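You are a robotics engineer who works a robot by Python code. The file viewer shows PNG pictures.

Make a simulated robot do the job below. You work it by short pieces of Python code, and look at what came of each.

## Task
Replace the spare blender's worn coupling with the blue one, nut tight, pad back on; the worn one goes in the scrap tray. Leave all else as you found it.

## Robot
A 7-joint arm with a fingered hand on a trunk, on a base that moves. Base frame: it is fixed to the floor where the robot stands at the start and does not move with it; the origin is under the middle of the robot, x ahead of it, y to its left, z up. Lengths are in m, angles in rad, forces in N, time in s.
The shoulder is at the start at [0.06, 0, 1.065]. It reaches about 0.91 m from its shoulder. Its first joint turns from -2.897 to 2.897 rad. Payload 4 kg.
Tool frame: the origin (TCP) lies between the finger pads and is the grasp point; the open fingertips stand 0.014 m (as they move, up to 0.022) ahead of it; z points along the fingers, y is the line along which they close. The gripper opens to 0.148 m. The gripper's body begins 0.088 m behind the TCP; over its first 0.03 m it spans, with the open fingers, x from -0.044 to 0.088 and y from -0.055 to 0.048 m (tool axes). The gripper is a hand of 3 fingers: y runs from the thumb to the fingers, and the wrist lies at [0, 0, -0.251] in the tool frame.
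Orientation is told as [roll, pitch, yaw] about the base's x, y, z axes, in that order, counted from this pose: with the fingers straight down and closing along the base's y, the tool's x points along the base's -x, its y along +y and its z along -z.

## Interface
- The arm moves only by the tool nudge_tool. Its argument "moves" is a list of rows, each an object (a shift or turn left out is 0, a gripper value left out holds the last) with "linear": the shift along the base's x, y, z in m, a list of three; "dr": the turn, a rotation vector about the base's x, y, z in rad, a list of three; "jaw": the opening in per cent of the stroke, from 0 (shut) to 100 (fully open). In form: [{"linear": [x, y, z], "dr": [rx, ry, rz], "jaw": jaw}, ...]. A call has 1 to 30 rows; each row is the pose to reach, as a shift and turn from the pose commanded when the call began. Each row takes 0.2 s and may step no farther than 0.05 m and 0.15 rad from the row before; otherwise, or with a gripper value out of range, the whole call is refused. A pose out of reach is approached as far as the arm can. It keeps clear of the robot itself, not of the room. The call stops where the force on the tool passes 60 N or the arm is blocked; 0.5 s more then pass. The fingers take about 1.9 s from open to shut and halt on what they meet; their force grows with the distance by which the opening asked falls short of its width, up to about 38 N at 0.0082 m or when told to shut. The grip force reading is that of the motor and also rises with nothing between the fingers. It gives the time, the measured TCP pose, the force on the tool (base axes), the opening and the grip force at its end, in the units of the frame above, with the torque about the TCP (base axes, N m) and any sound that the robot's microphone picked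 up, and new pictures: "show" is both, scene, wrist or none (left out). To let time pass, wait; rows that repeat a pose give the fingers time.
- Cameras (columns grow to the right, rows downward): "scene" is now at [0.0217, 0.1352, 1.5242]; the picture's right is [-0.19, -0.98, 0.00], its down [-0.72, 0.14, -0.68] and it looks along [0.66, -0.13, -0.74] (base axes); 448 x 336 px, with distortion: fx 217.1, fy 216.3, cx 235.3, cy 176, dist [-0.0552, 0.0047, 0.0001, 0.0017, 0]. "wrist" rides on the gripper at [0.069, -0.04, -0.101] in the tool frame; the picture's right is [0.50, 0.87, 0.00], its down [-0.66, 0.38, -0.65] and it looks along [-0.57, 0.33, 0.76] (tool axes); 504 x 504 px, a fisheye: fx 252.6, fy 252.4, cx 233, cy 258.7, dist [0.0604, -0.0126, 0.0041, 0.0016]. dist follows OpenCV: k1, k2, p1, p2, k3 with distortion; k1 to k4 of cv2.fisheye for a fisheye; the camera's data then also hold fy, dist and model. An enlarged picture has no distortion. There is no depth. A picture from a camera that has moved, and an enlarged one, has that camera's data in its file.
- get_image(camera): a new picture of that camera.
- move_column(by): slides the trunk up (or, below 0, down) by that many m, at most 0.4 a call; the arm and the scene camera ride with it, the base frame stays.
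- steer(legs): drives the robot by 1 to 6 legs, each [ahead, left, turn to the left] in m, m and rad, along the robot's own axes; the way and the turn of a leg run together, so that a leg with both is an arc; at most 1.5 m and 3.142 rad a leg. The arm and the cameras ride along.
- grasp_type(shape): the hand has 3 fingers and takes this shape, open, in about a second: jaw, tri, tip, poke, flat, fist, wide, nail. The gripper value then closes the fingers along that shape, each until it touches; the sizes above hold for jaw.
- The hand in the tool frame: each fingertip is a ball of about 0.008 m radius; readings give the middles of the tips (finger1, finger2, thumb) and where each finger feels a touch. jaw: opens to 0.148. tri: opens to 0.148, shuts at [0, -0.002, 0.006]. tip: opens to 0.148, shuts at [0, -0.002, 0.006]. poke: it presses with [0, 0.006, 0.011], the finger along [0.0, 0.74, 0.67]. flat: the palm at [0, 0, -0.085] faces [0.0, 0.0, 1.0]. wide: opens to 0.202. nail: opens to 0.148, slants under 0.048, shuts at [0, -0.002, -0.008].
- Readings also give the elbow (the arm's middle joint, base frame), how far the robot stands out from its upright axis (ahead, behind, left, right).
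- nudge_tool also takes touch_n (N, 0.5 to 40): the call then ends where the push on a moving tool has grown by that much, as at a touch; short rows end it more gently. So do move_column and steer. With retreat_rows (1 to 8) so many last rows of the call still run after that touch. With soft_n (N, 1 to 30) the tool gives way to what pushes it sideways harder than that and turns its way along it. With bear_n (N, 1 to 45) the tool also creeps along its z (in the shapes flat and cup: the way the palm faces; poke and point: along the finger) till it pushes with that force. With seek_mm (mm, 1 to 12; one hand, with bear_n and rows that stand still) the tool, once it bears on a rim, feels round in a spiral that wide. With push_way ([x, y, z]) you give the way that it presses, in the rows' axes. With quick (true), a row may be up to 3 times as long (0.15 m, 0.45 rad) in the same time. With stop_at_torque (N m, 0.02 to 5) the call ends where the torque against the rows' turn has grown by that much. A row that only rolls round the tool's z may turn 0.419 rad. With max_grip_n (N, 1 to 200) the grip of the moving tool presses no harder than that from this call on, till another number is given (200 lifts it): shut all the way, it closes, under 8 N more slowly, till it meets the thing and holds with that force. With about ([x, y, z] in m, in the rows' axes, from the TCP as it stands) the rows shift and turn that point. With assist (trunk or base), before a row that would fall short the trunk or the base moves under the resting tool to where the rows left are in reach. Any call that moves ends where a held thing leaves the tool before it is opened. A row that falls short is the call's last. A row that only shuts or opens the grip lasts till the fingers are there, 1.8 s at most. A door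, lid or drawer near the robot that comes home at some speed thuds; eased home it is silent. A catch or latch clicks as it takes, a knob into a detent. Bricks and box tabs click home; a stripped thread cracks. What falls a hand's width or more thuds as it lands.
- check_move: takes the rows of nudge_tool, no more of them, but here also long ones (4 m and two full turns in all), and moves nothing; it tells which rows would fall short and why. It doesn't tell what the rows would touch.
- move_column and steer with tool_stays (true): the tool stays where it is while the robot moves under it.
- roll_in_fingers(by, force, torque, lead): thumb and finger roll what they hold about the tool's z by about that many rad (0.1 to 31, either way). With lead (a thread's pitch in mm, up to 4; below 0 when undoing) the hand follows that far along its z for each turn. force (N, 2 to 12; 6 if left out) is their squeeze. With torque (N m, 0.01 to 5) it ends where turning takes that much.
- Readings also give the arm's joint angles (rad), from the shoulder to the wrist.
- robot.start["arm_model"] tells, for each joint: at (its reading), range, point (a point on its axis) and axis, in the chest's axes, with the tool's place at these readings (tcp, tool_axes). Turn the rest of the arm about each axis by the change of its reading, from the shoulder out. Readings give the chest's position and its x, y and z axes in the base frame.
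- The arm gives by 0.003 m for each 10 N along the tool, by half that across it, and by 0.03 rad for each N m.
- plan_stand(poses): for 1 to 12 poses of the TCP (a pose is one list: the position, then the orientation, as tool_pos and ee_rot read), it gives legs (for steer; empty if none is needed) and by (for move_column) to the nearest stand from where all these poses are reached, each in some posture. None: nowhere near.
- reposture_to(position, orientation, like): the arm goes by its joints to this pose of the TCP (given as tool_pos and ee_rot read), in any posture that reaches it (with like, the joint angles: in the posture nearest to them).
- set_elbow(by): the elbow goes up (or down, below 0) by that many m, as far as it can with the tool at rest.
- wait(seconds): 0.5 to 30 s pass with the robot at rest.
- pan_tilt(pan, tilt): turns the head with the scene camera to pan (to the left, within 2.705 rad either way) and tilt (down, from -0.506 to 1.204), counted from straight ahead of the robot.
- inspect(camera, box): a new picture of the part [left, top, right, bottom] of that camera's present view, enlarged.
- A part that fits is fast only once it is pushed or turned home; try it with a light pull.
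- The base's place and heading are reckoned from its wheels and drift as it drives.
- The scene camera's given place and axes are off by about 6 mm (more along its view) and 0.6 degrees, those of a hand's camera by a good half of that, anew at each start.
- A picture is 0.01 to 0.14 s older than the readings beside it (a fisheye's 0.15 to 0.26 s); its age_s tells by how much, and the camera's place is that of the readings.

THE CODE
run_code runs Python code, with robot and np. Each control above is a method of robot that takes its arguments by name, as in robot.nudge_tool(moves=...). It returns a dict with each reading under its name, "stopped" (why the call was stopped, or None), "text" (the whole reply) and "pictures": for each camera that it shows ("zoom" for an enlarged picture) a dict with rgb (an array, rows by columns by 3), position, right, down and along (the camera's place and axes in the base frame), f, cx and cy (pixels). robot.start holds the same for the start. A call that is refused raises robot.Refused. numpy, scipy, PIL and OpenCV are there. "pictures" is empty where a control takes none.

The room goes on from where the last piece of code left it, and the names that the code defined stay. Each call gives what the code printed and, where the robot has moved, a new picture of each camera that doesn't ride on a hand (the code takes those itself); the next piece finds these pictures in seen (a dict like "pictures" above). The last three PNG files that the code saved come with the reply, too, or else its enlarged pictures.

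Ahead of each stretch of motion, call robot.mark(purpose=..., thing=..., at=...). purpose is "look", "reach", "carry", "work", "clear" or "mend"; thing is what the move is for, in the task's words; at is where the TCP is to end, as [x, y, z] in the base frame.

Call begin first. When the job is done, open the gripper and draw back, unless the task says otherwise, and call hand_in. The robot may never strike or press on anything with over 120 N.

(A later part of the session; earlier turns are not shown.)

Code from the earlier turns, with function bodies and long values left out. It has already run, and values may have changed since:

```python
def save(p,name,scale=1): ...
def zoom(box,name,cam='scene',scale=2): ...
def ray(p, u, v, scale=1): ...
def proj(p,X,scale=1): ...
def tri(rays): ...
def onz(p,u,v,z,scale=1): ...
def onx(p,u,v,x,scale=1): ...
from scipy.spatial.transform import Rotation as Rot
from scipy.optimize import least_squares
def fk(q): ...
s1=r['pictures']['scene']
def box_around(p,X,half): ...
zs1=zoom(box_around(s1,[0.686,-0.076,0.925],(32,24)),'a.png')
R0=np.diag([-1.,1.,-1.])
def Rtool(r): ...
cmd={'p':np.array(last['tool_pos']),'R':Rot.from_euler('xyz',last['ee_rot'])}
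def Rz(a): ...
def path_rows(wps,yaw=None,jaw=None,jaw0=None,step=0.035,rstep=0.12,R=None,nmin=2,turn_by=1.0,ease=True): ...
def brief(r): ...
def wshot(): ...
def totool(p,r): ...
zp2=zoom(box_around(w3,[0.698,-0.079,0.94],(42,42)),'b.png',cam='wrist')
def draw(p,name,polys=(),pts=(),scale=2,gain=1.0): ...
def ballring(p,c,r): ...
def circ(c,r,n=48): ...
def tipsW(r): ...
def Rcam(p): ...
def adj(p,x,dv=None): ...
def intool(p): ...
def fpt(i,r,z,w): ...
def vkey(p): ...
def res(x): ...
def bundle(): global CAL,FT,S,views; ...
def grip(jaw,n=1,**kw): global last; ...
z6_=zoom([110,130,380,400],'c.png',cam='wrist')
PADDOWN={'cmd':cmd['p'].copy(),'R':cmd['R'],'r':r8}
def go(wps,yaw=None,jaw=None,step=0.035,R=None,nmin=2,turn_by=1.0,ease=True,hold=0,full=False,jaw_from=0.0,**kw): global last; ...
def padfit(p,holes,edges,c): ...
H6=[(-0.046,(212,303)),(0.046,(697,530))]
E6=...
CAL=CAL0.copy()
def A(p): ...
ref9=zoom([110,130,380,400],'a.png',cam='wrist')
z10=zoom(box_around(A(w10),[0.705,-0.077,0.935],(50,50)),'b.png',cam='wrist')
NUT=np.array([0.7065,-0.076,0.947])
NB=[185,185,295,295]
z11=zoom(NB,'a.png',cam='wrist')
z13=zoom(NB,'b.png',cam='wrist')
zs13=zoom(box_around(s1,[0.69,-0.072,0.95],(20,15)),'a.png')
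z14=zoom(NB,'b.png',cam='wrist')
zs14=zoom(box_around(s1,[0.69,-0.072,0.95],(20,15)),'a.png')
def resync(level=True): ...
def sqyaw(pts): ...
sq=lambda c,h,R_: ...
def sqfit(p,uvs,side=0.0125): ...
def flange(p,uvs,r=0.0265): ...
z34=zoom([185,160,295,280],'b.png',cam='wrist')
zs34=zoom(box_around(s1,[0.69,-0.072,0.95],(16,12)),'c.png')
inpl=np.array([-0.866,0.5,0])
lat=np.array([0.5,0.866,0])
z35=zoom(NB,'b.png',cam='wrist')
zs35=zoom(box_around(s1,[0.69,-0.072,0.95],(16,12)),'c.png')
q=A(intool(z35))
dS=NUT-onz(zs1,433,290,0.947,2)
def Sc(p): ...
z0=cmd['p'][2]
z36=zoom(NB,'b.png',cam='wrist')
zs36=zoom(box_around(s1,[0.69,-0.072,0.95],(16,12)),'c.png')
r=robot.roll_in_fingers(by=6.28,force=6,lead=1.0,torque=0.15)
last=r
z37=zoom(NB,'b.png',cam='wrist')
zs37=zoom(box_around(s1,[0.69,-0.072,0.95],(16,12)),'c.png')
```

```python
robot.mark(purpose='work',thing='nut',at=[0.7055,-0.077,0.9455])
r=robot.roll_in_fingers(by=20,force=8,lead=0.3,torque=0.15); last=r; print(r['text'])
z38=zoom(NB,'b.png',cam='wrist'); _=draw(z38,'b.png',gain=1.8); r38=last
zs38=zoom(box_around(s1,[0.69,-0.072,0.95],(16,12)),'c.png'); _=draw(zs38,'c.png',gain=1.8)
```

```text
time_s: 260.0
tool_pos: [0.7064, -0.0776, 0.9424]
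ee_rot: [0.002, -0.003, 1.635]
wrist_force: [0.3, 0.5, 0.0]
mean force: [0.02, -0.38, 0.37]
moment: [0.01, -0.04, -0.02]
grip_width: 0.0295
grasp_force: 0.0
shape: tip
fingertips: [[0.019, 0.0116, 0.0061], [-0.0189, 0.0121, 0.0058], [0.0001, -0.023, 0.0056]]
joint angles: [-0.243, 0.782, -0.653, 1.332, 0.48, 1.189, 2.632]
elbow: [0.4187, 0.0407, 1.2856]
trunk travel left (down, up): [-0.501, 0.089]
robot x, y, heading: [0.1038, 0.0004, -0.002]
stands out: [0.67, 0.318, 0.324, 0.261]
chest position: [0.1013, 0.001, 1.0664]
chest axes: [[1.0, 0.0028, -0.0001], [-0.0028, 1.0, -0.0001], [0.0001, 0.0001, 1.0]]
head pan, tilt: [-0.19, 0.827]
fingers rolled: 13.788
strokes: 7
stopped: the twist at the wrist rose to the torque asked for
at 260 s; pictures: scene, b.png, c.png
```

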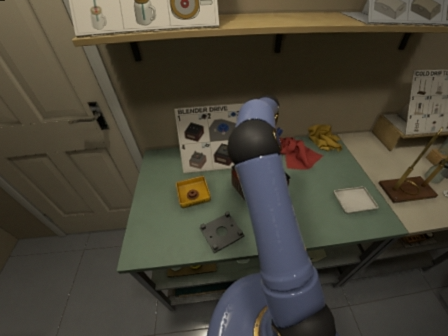

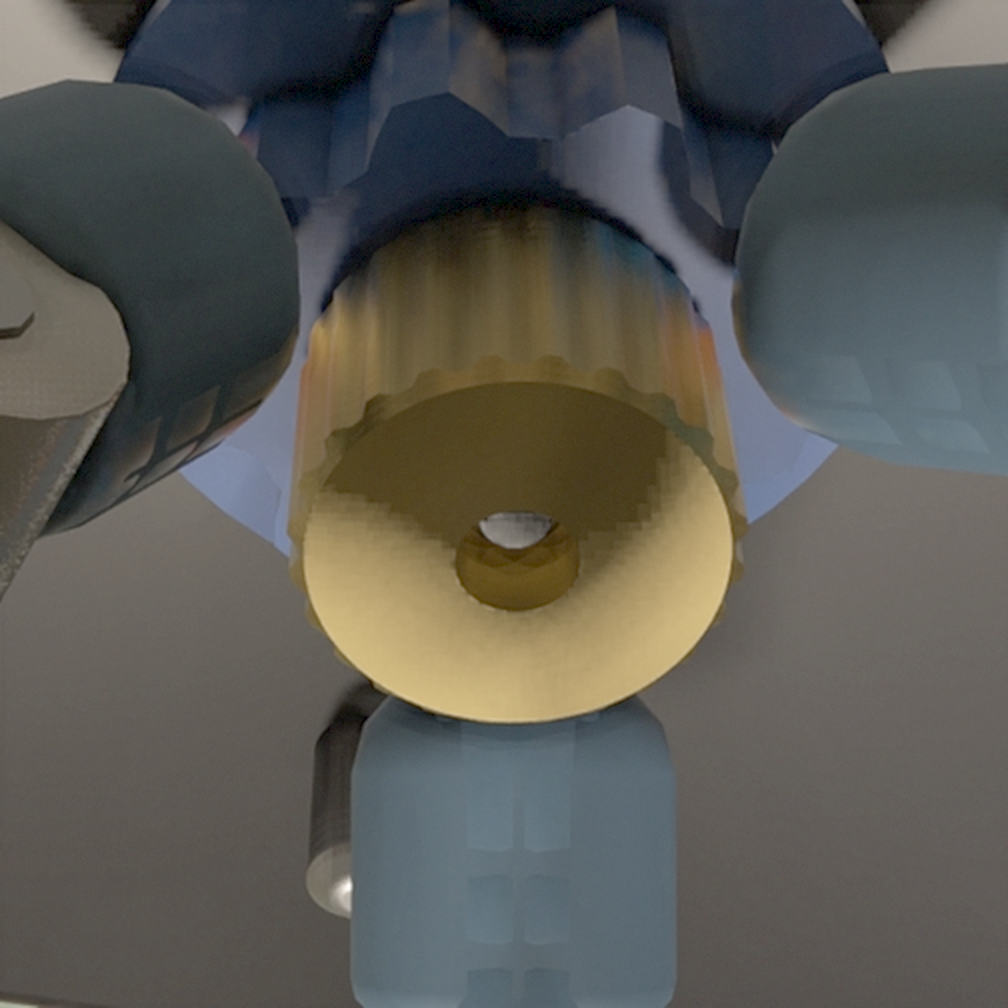

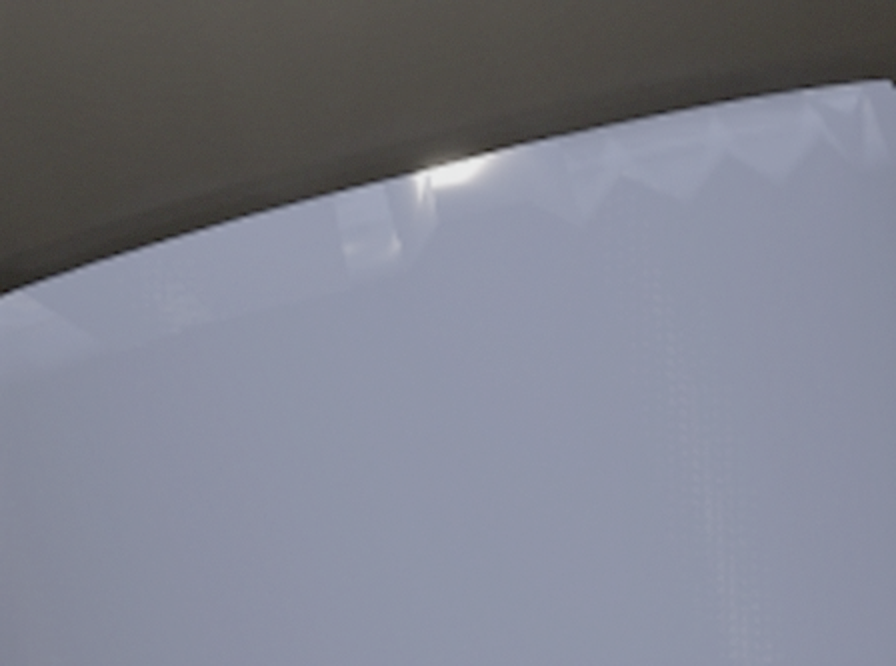

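```python
q=A(intool(z38))
for z in (-0.005,-0.004): print(onz(q,517,560,z,2),np.linalg.norm(onz(q,303,556,z,2)-onz(q,733,550,z,2))/2)
cmd['p']=np.array(last['tool_pos']); cmd['R']=Rot.from_euler('xyz',last['ee_rot'])
robot.mark(purpose='work',thing='nut',at=[0.706,-0.0772,0.946])
r=go([[0.706,-0.0772,0.946]],yaw=2.7)
z39=zoom(NB,'a.png',cam='wrist'); _=draw(z39,'a.png',gain=1.8); r39=last
r=grip(0,3,max_grip_n=22); print(r['text'])
z40=zoom(NB,'b.png',cam='wrist'); _=draw(z40,'b.png',gain=1.8); r40=last
```

```text
[-0.0003  0.0002 -0.005 ] 0.011470358975365857
[-0.0009  0.0007 -0.004 ] 0.011591628053599161
{'stopped': None, 'time_s': 262.7, 'tool_pos': [0.7051, -0.0773, 0.9438], 'ee_rot': [0.0, -0.001, 2.701], 'wrist_force': [-0.3, -0.1, 0.1], 'moment': [-0.03, -0.02, -0.02], 'grip_width': 0.0295, 'grasp_force': 0.0}
time_s: 263.8
tool_pos: [0.7053, -0.0768, 0.9444]
ee_rot: [0.0, -0.001, 2.701]
wrist_force: [-0.7, -3.1, 0.4]
mean force: [0.03, -0.47, 0.09]
moment: [-0.05, -0.03, 0.02]
grip_width: 0.0218
grasp_force: 15.2
shape: tip
fingertips: [[0.0143, 0.0087, 0.0055], [-0.0147, 0.0078, 0.0048], [0.0002, -0.018, 0.0055]]
touch: [[0.0111, 0.0057, 0.0061], [-0.0089, 0.0057, 0.0051], [0.0009, -0.0125, 0.0052]]
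joint angles: [-0.119, 0.723, -0.428, 1.335, 0.305, 1.15, 1.677]
elbow: [0.4072, 0.014, 1.2964]
joints allow a turn about the tool's z of: [1.571, -5.411]
trunk travel left (down, up): [-0.501, 0.089]
robot x, y, heading: [0.1038, 0.0004, -0.002]
stands out: [0.711, 0.318, 0.324, 0.261]
chest position: [0.1013, 0.0008, 1.0664]
chest axes: [[1.0, 0.0026, -0.0001], [-0.0026, 1.0, 0.0001], [0.0001, -0.0001, 1.0]]
head pan, tilt: [-0.19, 0.827]
at 264 s; pictures: scene, a.png, b.png
```

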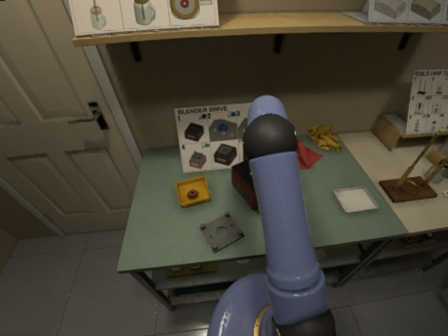

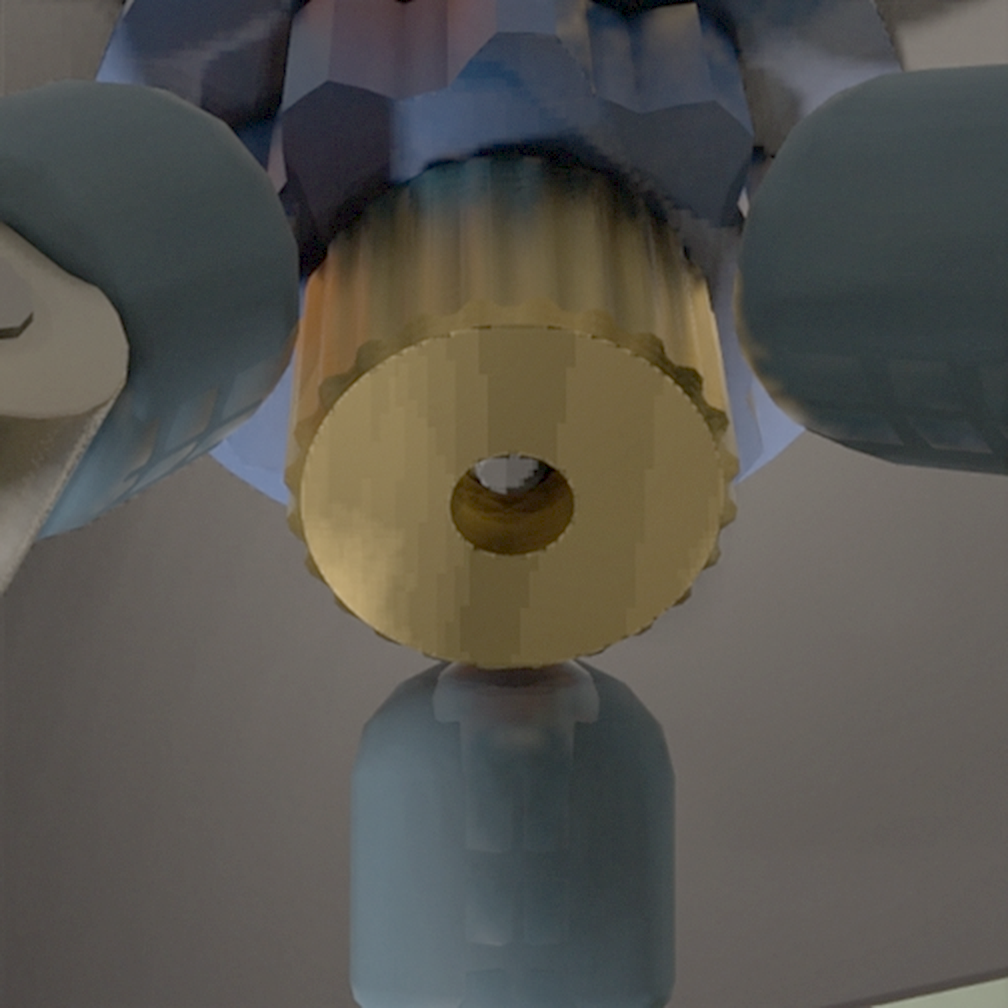

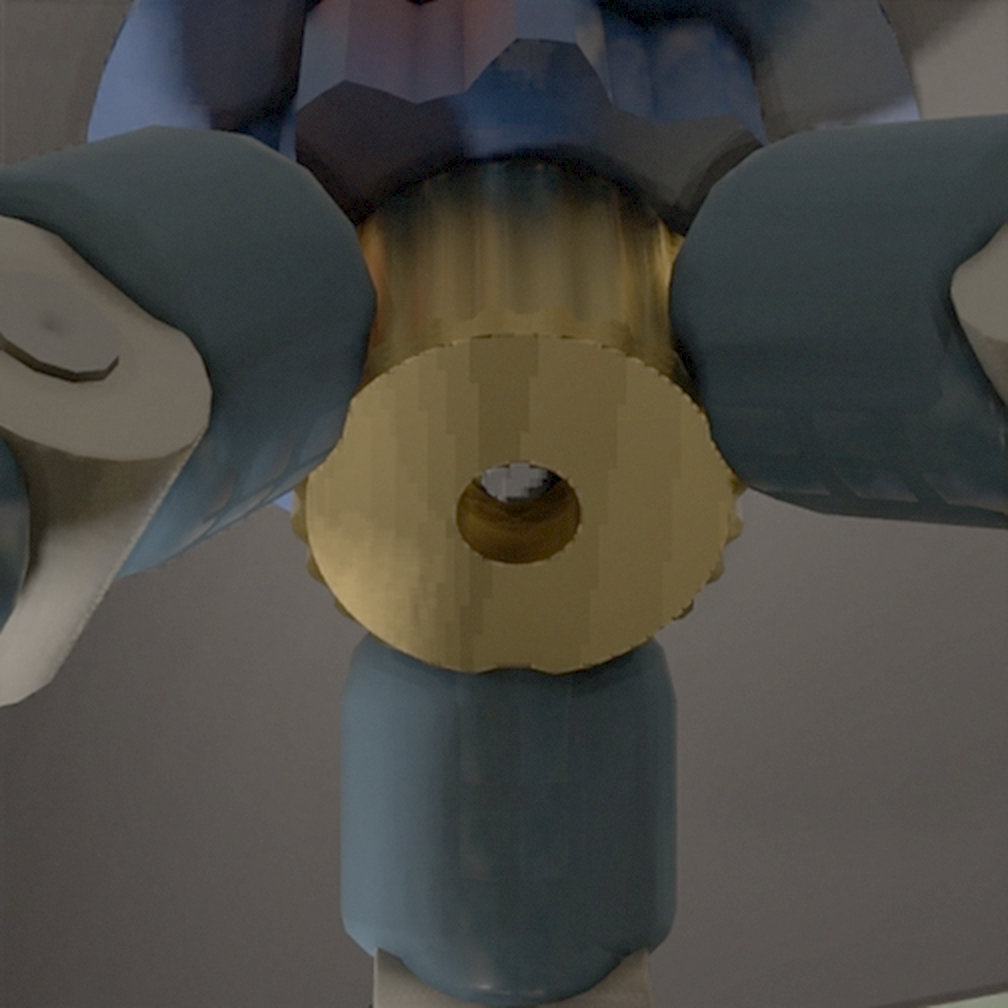

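```python
robot.mark(purpose='work',thing='nut',at=[0.706,-0.0772,0.946])
rows=[{'dr':[0,0,-0.03*(i+1)]} for i in range(28)]
r=robot.nudge_tool(moves=rows,stop_at_torque=0.3); last=r; print(r['text'])
z41=zoom(NB,'b.png',cam='wrist'); _=draw(z41,'b.png',gain=1.8); r41=last
w41=wshot(); _=draw(w41,'a.png',gain=1.4)
```

```text
time_s: 270.9
tool_pos: [0.7052, -0.0788, 0.945]
ee_rot: [0.0, 0.003, 2.179]
wrist_force: [-0.1, -2.1, 0.4]
moment: [-0.02, -0.03, 0.25]
grip_width: 0.0203
grasp_force: 21.8
shape: tip
fingertips: [[0.0133, 0.0083, 0.0051], [-0.0152, 0.0084, 0.0061], [0.0002, -0.018, 0.0055]]
touch: [[0.0083, 0.0055, 0.0054], [-0.012, 0.0046, 0.0055], [-0.0013, -0.014, 0.0049]]
joint angles: [-0.18, 0.744, -0.539, 1.337, 0.386, 1.162, 2.143]
elbow: [0.4127, 0.0279, 1.2929]
joints allow a turn about the tool's z of: [1.047, -5.934]
trunk travel left (down, up): [-0.501, 0.089]
robot x, y, heading: [0.1037, 0.0004, -0.002]
stands out: [0.703, 0.318, 0.324, 0.261]
chest position: [0.1014, 0.0008, 1.0665]
chest axes: [[1.0, 0.0029, -0.0002], [-0.0029, 1.0, 0.0002], [0.0002, -0.0002, 1.0]]
head pan, tilt: [-0.19, 0.827]
stopped in row 20: the torque grew by the amount asked; the commanded pose is now the measured one
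at 271 s; pictures: scene, b.png, a.png
```

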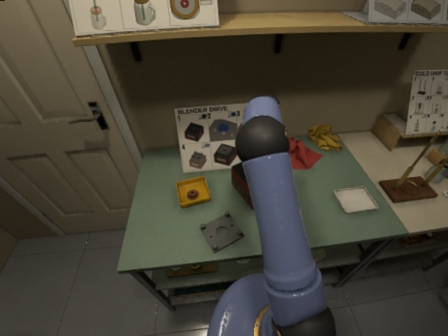

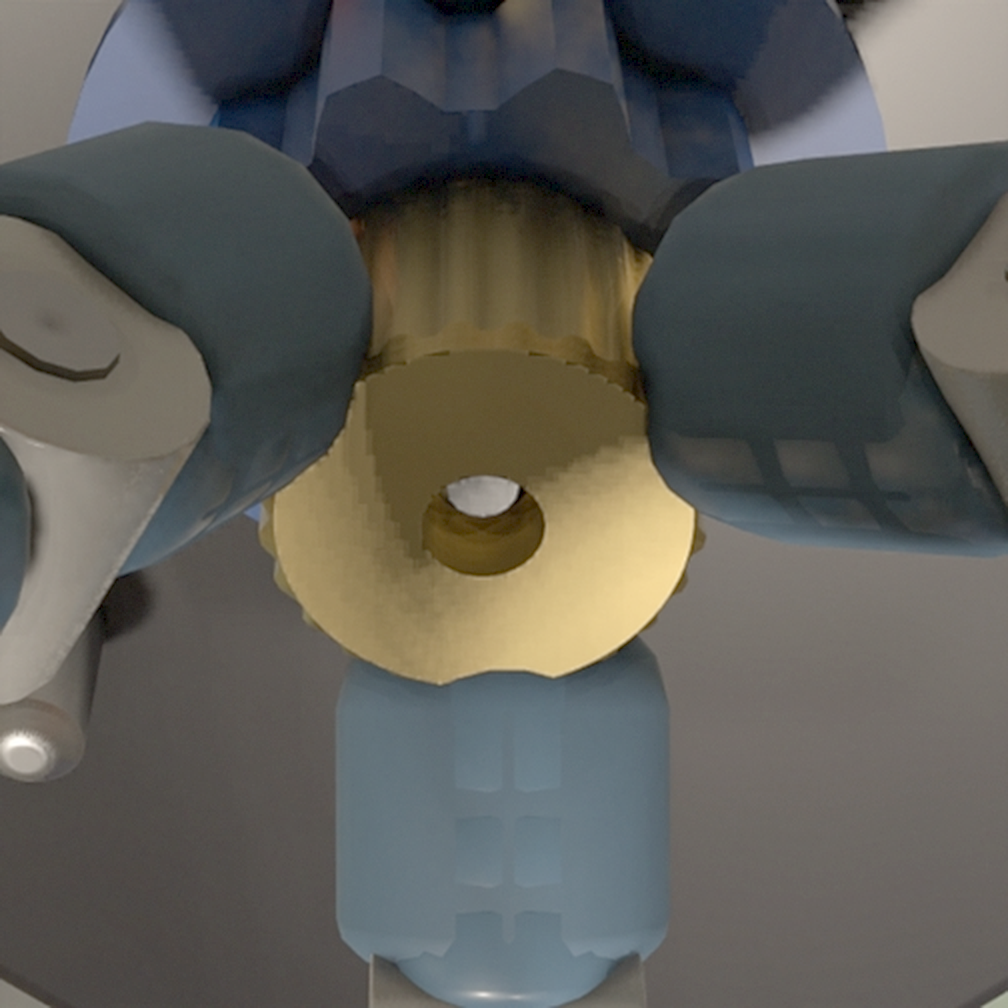

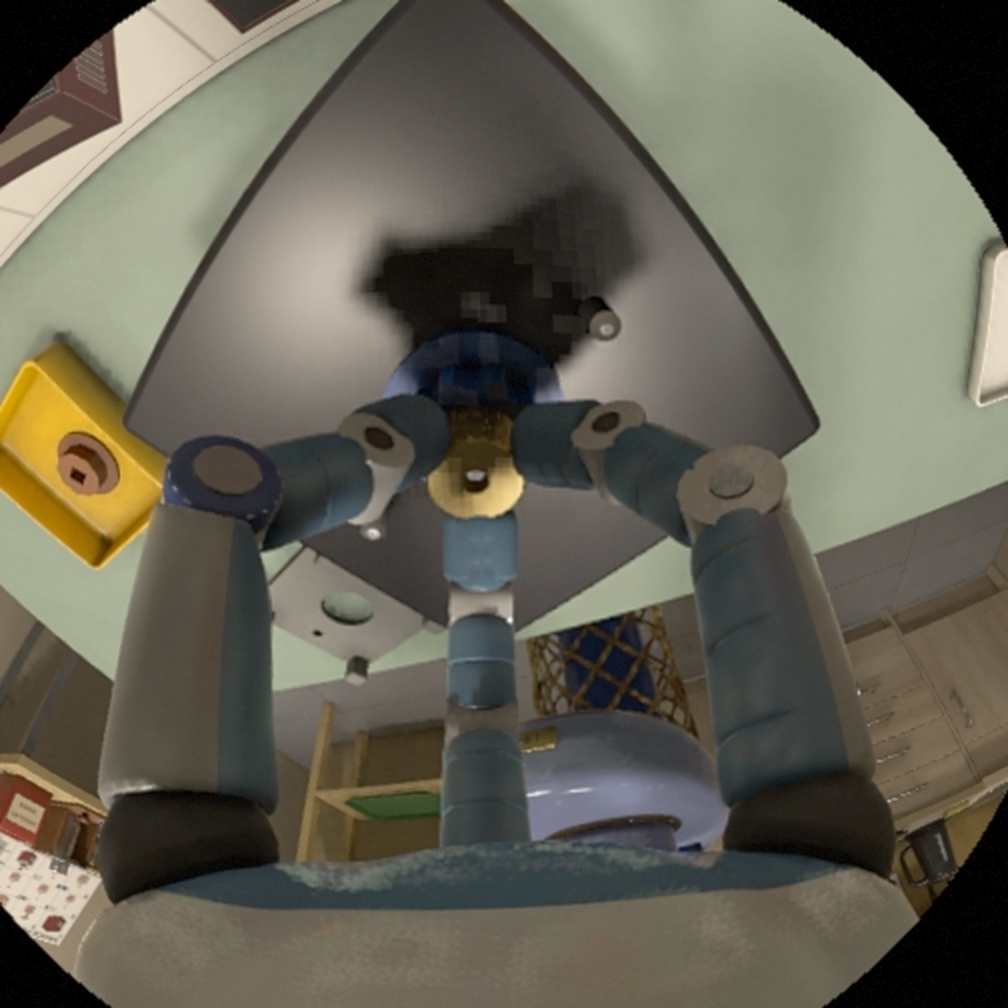

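```python
from scipy.ndimage import map_coordinates, gaussian_filter
def depth(p,hole,stud_far,ztop):
    q=A(intool(p))
    c_=onz(q,*hole,ztop,2); o,d=ray(q,*stud_far,2); X=o+d*(ztop-o[2])/d[2]
    h=d[:2]/np.linalg.norm(d[:2]); tan=np.linalg.norm(d[:2])/d[2]
    return (0.002-(X-c_)[:2]@h)/tan
def edge(p,u,v,half=10):
    g=np.asarray(p['rgb']).astype(float)[:,:,2]; vs=np.linspace(v-half,v+half,81)
    pr=np.mean([map_coordinates(g,[(vs+0.5)/2-0.5,np.full_like(vs,(u+du+0.5)/2-0.5)],order=3) for du in (-3,0,3)],0)
    gr=np.abs(np.gradient(gaussian_filter(pr,2))); return vs[np.argmax(gr)]
for nm,p,u,near,far,st,zt_ in [('before z11',z11,501,422,524,463,-0.0005),('before z10',z10,512,605,701,652,0.030),('before zp2',zp2,478,585,699,635,0.025),('0.15 Nm z39',z39,512,452,555,492,-0.002),('0.15 Nm z38',z38,517,511,611,549,-0.005),('now',z41,483,475,575,517,-0.002)]:
    n_,s_=edge(p,u,near,6),edge(p,u,st,8); print(nm,n_,s_,round(depth(p,(u,(n_+far)/2+0.8),(u,s_),zt_)*1e3,2))
```

```text
before z11 422.0 463.4 3.82
before z10 605.0 650.6 3.94
before zp2 584.7 634.4 3.88
0.15 Nm z39 457.25 487.0 4.62
0.15 Nm z38 512.8 547.6 3.96
now 475.6 516.0 3.63
at 271 s; pictures: none, as the robot has not moved
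```

```python
H9=[(-0.046,(226,300)),(0.046,(709,529))]
E9=[(1,-0.065,(160,0)),(1,-0.065,(47,400)),(0,0.06,(652,0)),(0,0.06,(860,156)),(0,-0.06,(130,556)),(0,-0.06,(420,657)),(1,0.065,(640,683)),(1,0.065,(940,440))]
x9,f9=padfit(ref9,H9,E9,CAL); print(x9,f9); x6,_=padfit(z6_,H6,E6,CAL); print(x6)
PADT=PADDOWN['cmd']+Rz(0.371).as_matrix()@R0@x9[:3]; padyaw=0.369-x9[5]; print('pad on bench',PADT,padyaw)
cmd['p']=np.array([0.7055,-0.0782,0.9452]); cmd['R']=Rot.from_euler('xyz',last['ee_rot'])
robot.mark(purpose='clear',thing='nut',at=[0.7055,-0.078,0.975])
r=grip(26,1); brief(r)
z42=zoom(NB,'b.png',cam='wrist'); _=draw(z42,'b.png',gain=1.8); r42=last
YP=padyaw+np.pi
tgt=PADT[:2]-(Rz(YP).as_matrix()@R0@np.array([0,0.002,0]))[:2]; print(tgt)
robot.mark(purpose='reach',thing='pad',at=[float(tgt[0]),float(tgt[1]),0.796])
rows,p,Rt=path_rows([[0.7055,-0.0782,0.975],[0.665,-0.03,1.0],[0.57,0.075,0.97],[tgt[0],tgt[1],0.89],[tgt[0],tgt[1],0.835]],yaw=YP)
n=len(rows); rv=np.array(rows[-1]['dr']); k0=next(i for i,x in enumerate(rows) if x['linear'][2]>0.02)
for i,x in enumerate(rows):
    x['dr']=[float(a) for a in rv*np.clip((i-k0)/(n-2-k0),0,1)]
    if i>k0: x['jaw']=100.0
print(n,k0,np.linalg.norm(rv)/(n-2-k0)); print(robot.check_move(moves=rows)['text'])
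r=robot.nudge_tool(moves=rows); last=r; cmd['p']=p; cmd['R']=Rt; print(r['text'])
w43=wshot(); r43=last; _=draw(w43,'a.png',gain=1.3)
z43=zoom(box_around(A(w43),PADT,(125,125)),'c.png',cam='wrist'); _=draw(z43,'c.png',gain=1.4)
```

```text
[-0.0021  0.0049  0.0018 -0.0092 -0.0066 -0.0029] [-0.1  0.3  0.3  0.1 -0.3  0.3  0.6 -0.7 -0.4  0.3  0.2  0.2]
[-0.0033  0.0033  0.0017 -0.0011 -0.0012 -0.0069]
pad on bench [0.5341 0.1113 0.7928] 0.37187393624933873
{'stopped': None, 'time_s': 272.1, 'tool_pos': [0.7043, -0.0778, 0.9449], 'ee_rot': [0.001, 0.004, 2.168], 'wrist_force': [0.3, -0.2, -0.3], 'moment': [0.05, -0.02, 0.02], 'grip_width': 0.0402, 'grasp_force': 0.1}
[0.5334 0.1132]
16 1 0.10265149584870667
every row is in reach
fingertips at the last pose, as now bent (base frame): [[0.559, 0.109, 0.831], [0.515, 0.093, 0.83], [0.523, 0.139, 0.831]]
time_s: 275.8
tool_pos: [0.5313, 0.1126, 0.8351]
ee_rot: [0.002, -0.002, -2.782]
wrist_force: [-0.1, -0.4, 0.1]
moment: [0.02, 0.0, 0.02]
grip_width: 0.1479
grasp_force: 0.1
shape: tip
fingertips: [[0.0706, 0.0414, 0.0061], [-0.0706, 0.0409, 0.0071], [0.0004, -0.0819, 0.0056]]
joint angles: [-0.461, 0.497, -0.194, 2.117, 0.175, 0.546, 1.356]
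elbow: [0.3373, 0.0803, 1.3448]
joints allow a turn about the tool's z of: [2.443, -5.411]
trunk travel left (down, up): [-0.501, 0.089]
robot x, y, heading: [0.1038, 0.0004, -0.002]
stands out: [0.521, 0.318, 0.324, 0.261]
chest position: [0.1011, 0.0009, 1.0664]
chest axes: [[1.0, 0.0028, 0.0], [-0.0028, 1.0, 0.0], [0.0, 0.0, 1.0]]
head pan, tilt: [-0.19, 0.827]
at 276 s; pictures: scene, b.png, a.png, c.png
```

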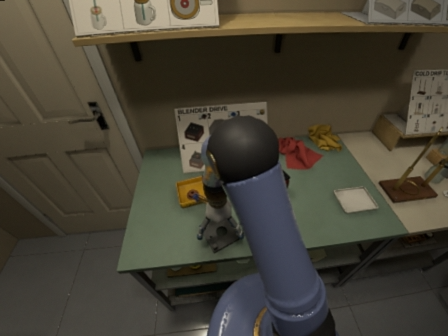

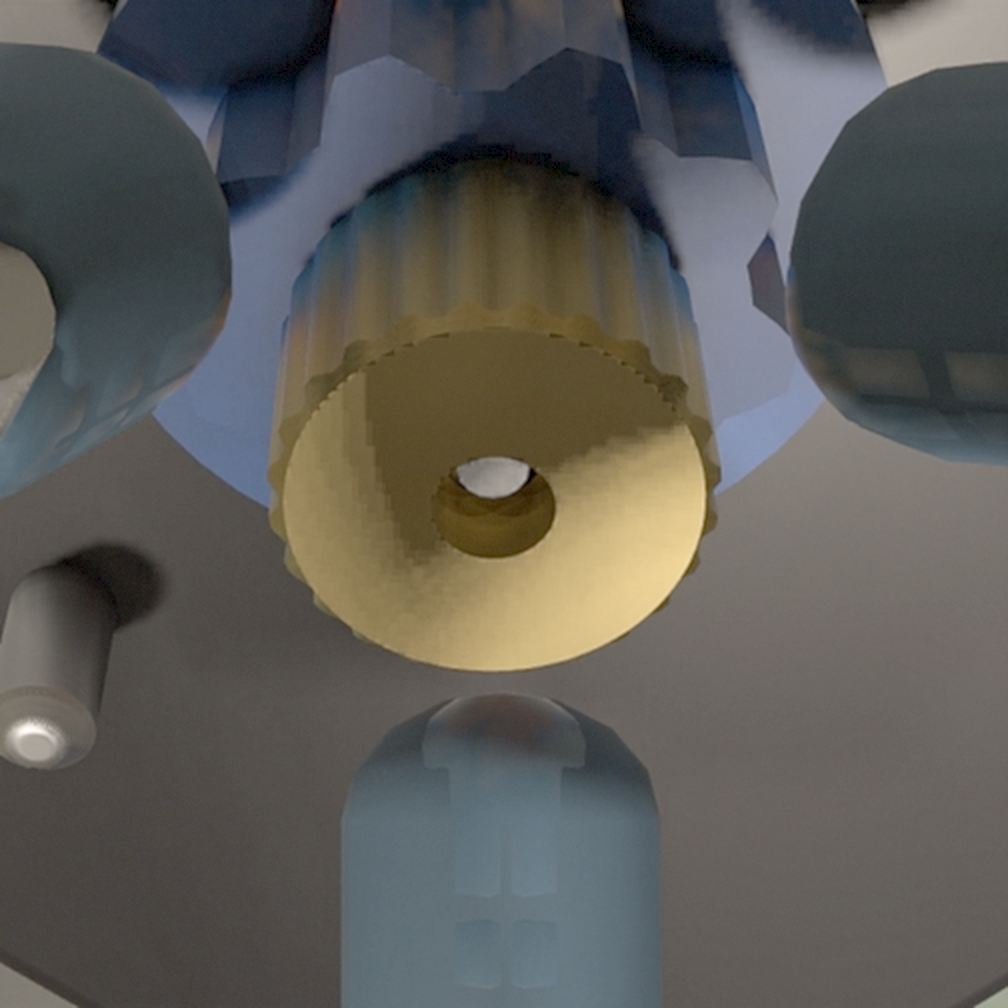

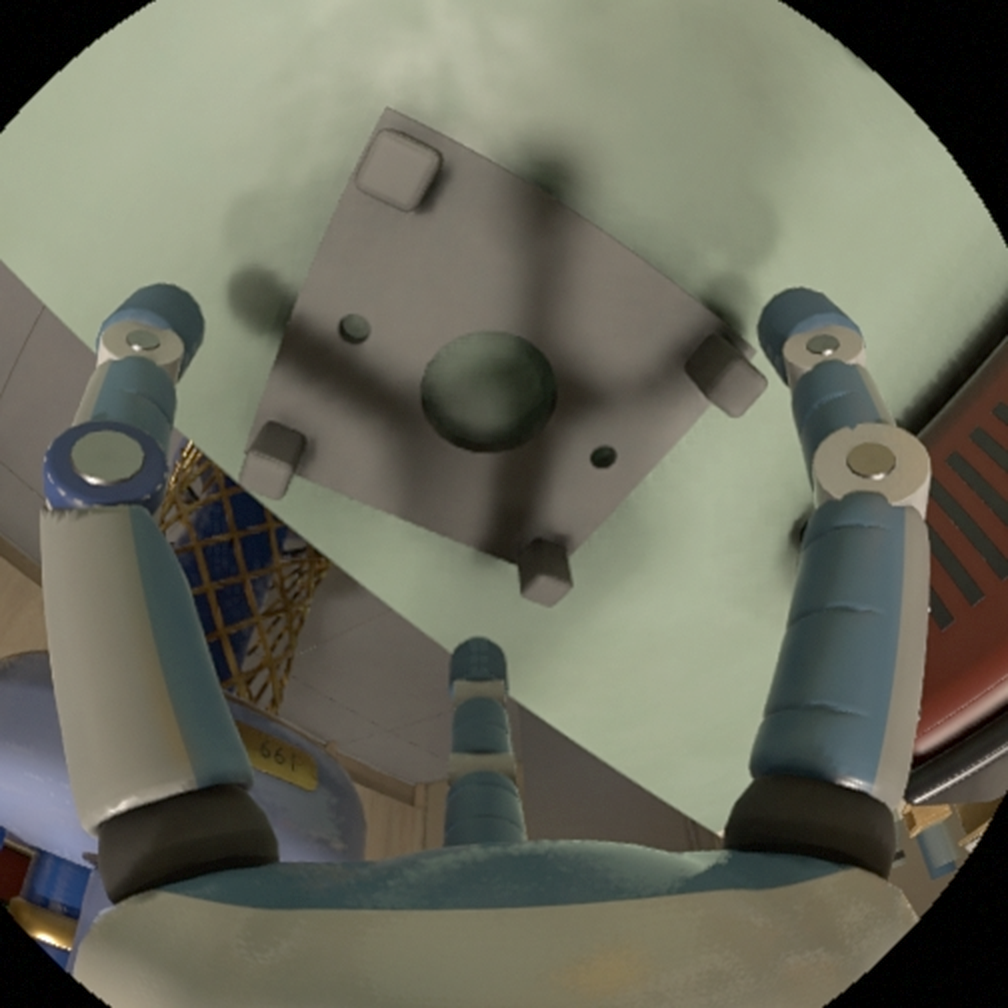

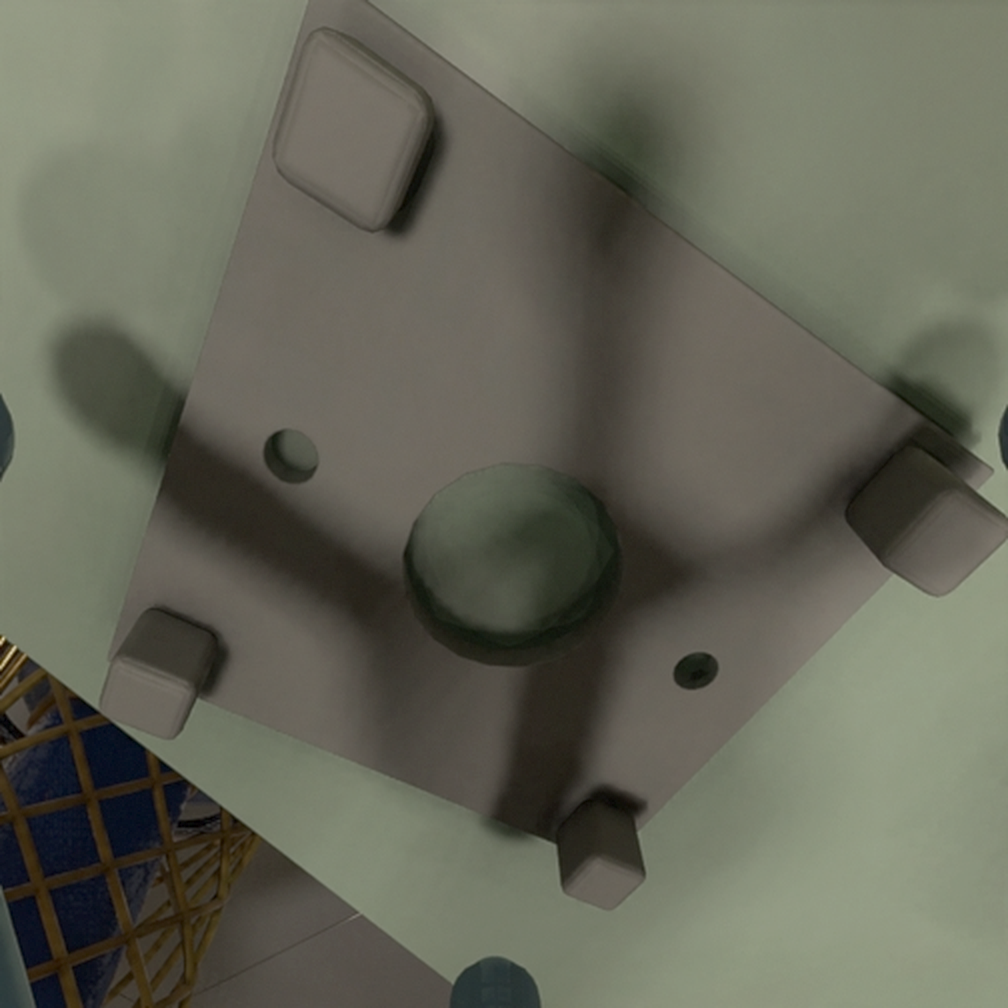

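```python
H=[(-0.046,(291,456)),(0.046,(696,670))]
E=[(1,-0.065,(308,0)),(1,-0.065,(120,610)),(0,0.06,(368,0)),(0,0.06,(994,470)),(0,-0.06,(197,698)),(0,-0.06,(556,844)),(1,0.065,(640,832)),(1,0.065,(892,576)),(1,0.065,(994,470))]
x43,f=padfit(z43,H,E,CAL); print(x43,f)
def padfit_level(p,holes,edges,c,rx=0,ry=0):
    q=adj(intool(p),c)
    def rs(x):
        M=Rot.from_rotvec([rx,ry,x[3]]).as_matrix(); out=[]
        for y,uv in holes: out.extend(proj(q,x[:3]+M@[0,y,0],2)[0]-uv)
        for ax,val,uv in edges:
            o,d=ray(q,*uv,2); o=M.T@(o-x[:3]); d=M.T@d; X=o-d*o[2]/d[2]; out.append((X[ax]-val)*5000)
        return out
    s=least_squares(rs,np.array([0,0,0.002,0.]),x_scale=1e-3); return s.x,np.round(s.fun,1)
print(padfit_level(z43,H,E,CAL))
```

```text
[ 0.002   0.0026  0.0428 -0.005  -0.0016 -0.0103] [ 0.2  0.   0.2  0.1  0.  -1.4  0.  -1.7  0.1  1.7  1.7  1.  -1. ]
(array([ 0.002 ,  0.0027,  0.0426, -0.0094]), array([ 0.3,  0.6,  0.4,  0.1, -0. , -1.1, -0.4, -1.6,  0.9,  0.9,  2.5,
        1. , -1.3]))
at 276 s; pictures: none, as the robot has not moved
```

```python
xy=cmd['p'][:2]+np.array([0.0021,0.0001])
robot.mark(purpose='reach',thing='pad',at=[float(xy[0]),float(xy[1]),0.7955])
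r=go([[*xy,0.822],[*xy,0.805]],step=0.012,yaw=YP+0.009)
r=go([[*xy,0.7955]],step=0.003,ease=False,touch_n=2.0); print(r.get('touch'))
PB=[110,130,380,400]
z44=zoom(PB,'a.png',cam='wrist'); _=draw(z44,'a.png',gain=1.5); r44=last
r=grip(0,2,max_grip_n=10); print(r['text'])
z45=zoom(PB,'b.png',cam='wrist'); _=draw(z45,'b.png',gain=1.5); r45=last
```

```text
{'stopped': None, 'time_s': 276.9, 'tool_pos': [0.5345, 0.1145, 0.8067], 'ee_rot': [0.0, -0.003, -2.774], 'wrist_force': [-0.4, -0.1, 0.0], 'moment': [-0.01, 0.0, 0.02], 'grip_width': 0.1479, 'grasp_force': 0.0}
{'stopped': None, 'time_s': 278.1, 'tool_pos': [0.5352, 0.1132, 0.7956], 'ee_rot': [0.0, -0.003, -2.774], 'wrist_force': [-0.1, 0.4, -0.5], 'moment': [0.0, -0.01, 0.02], 'grip_width': 0.1479, 'grasp_force': 0.0}
None
time_s: 279.8
tool_pos: [0.5352, 0.1129, 0.796]
ee_rot: [0.0, -0.003, -2.774]
wrist_force: [-0.2, -0.2, 1.0]
mean force: [-0.01, -0.09, 0.03]
moment: [0.01, 0.03, 0.0]
grip_width: 0.1372
grasp_force: 9.7
shape: tip
fingertips: [[0.0642, 0.0362, 0.0077], [-0.0677, 0.0383, 0.0065], [-0.0003, -0.07, 0.0072]]
touch: [[0.0582, 0.036, 0.0056], [-0.0615, 0.0385, 0.0051], [-0.001, -0.0645, 0.0071]]
joint angles: [-0.431, 0.602, -0.161, 2.105, 0.204, 0.452, 1.321]
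elbow: [0.3652, 0.0893, 1.3209]
joints allow a turn about the tool's z of: [2.443, -5.411]
trunk travel left (down, up): [-0.501, 0.089]
robot x, y, heading: [0.1038, 0.0004, -0.002]
stands out: [0.518, 0.318, 0.324, 0.261]
chest position: [0.1012, 0.0009, 1.0665]
chest axes: [[1.0, 0.0027, 0.0], [-0.0027, 1.0, -0.0001], [0.0, 0.0001, 1.0]]
head pan, tilt: [-0.19, 0.827]
at 280 s; pictures: scene, a.png, b.png
```

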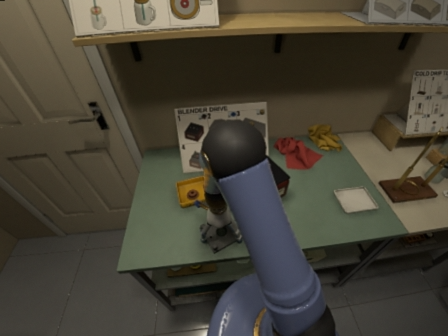

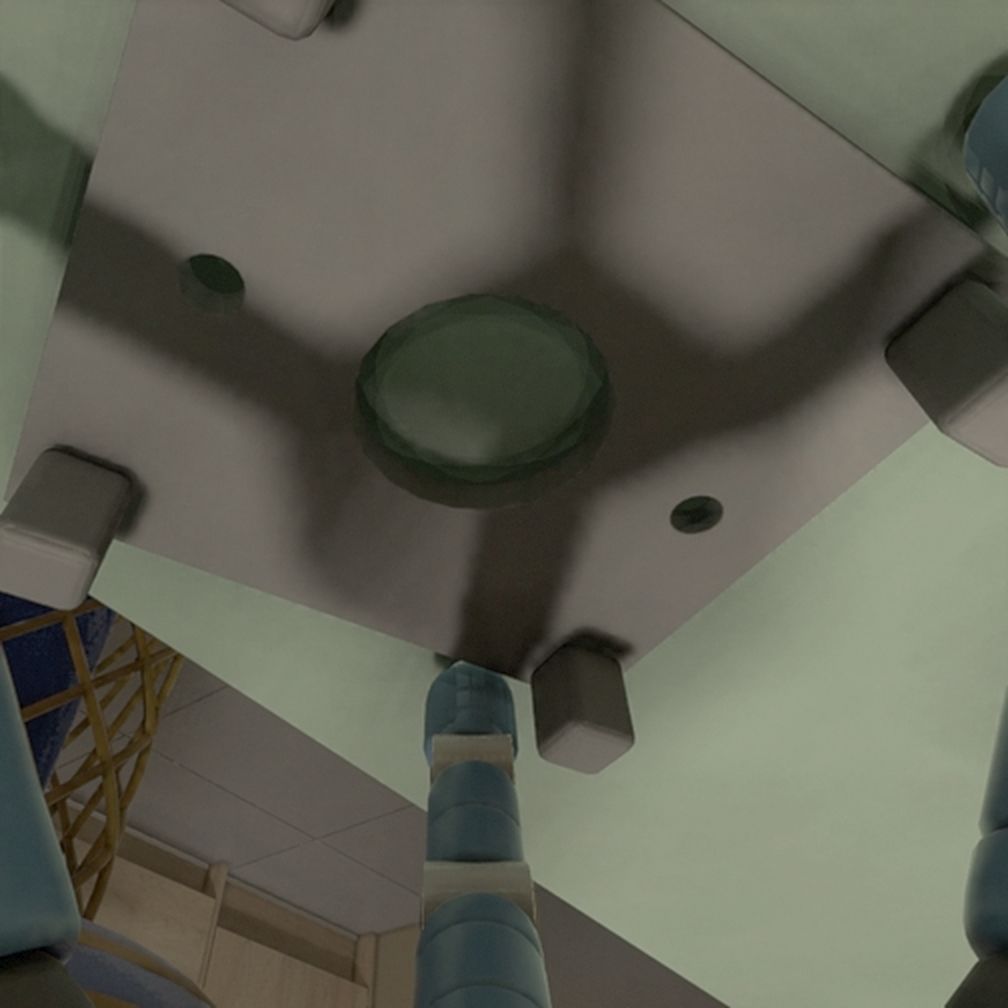

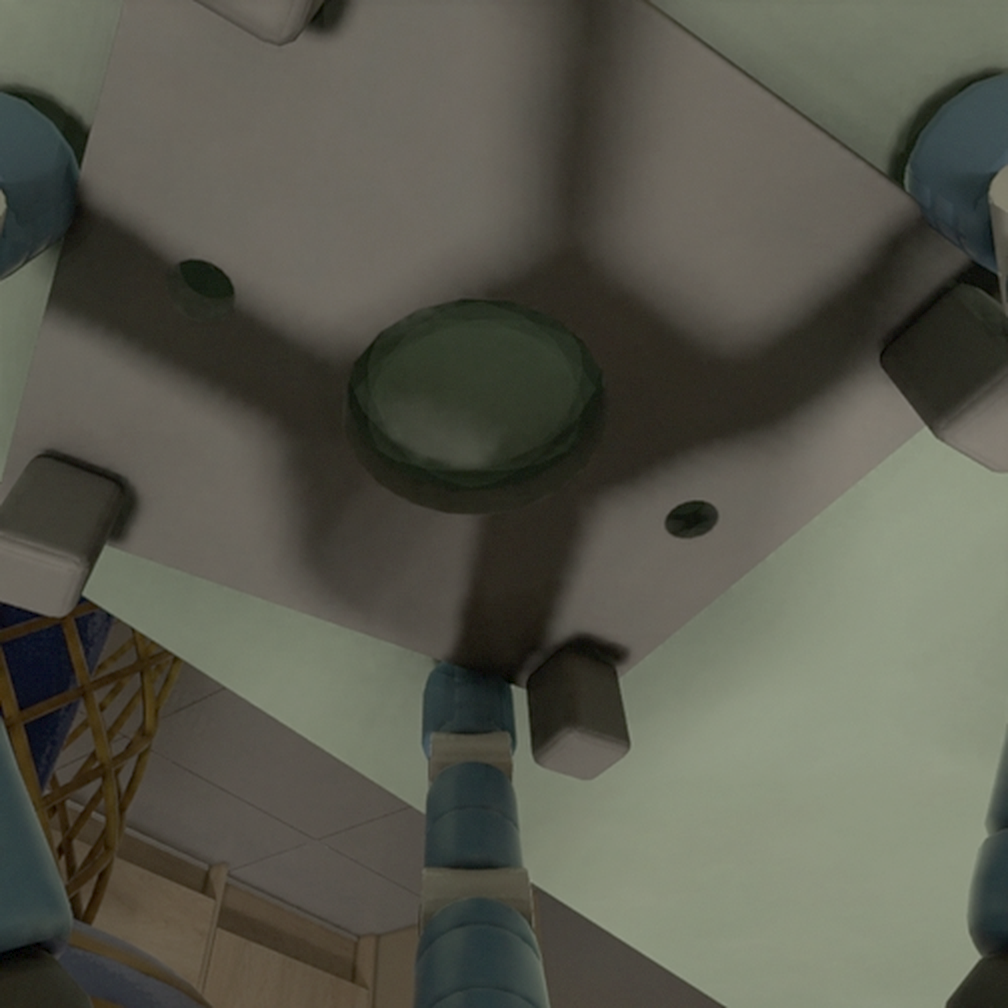

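```python
robot.mark(purpose='carry',thing='pad',at=[0.7072,-0.0753,0.926])
x0,y0=cmd['p'][:2]
r=go([[x0,y0,0.87],[0.565,0.08,0.96],[0.665,-0.035,0.99],[0.7072,-0.0753,0.970]],full=True,step=0.032)
z46=zoom(PB,'b.png',cam='wrist'); _=draw(z46,'b.png',gain=1.6); r46=last
w46=wshot(); _=draw(w46,'a.png',gain=1.4)
z46b=zoom([195,195,295,295],'c.png',cam='wrist'); _=draw(z46b,'c.png',gain=1.6)
```

```text
time_s: 283.8
tool_pos: [0.7067, -0.0753, 0.97]
ee_rot: [-0.001, -0.001, -2.772]
wrist_force: [0.5, -0.8, -1.3]
moment: [0.02, 0.04, -0.01]
grip_width: 0.1355
grasp_force: 10.0
shape: tip
fingertips: [[0.0627, 0.0369, 0.0065], [-0.0663, 0.0383, 0.0071], [0.0004, -0.0688, 0.0077]]
touch: [[0.0585, 0.0373, 0.0068], [-0.0625, 0.0382, 0.0071], [-0.0001, -0.063, 0.006]]
joint angles: [-0.045, 0.684, -0.305, 1.288, 0.206, 1.201, 0.935]
elbow: [0.4046, 0.0011, 1.3045]
joints allow a turn about the tool's z of: [2.443, -4.538]
trunk travel left (down, up): [-0.501, 0.089]
robot x, y, heading: [0.1038, 0.0004, -0.002]
stands out: [0.69, 0.318, 0.324, 0.261]
chest position: [0.1013, 0.0009, 1.0664]
chest axes: [[1.0, 0.0028, -0.0001], [-0.0028, 1.0, -0.0001], [0.0001, 0.0001, 1.0]]
head pan, tilt: [-0.19, 0.827]
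at 284 s; pictures: scene, b.png, a.png, c.png
```

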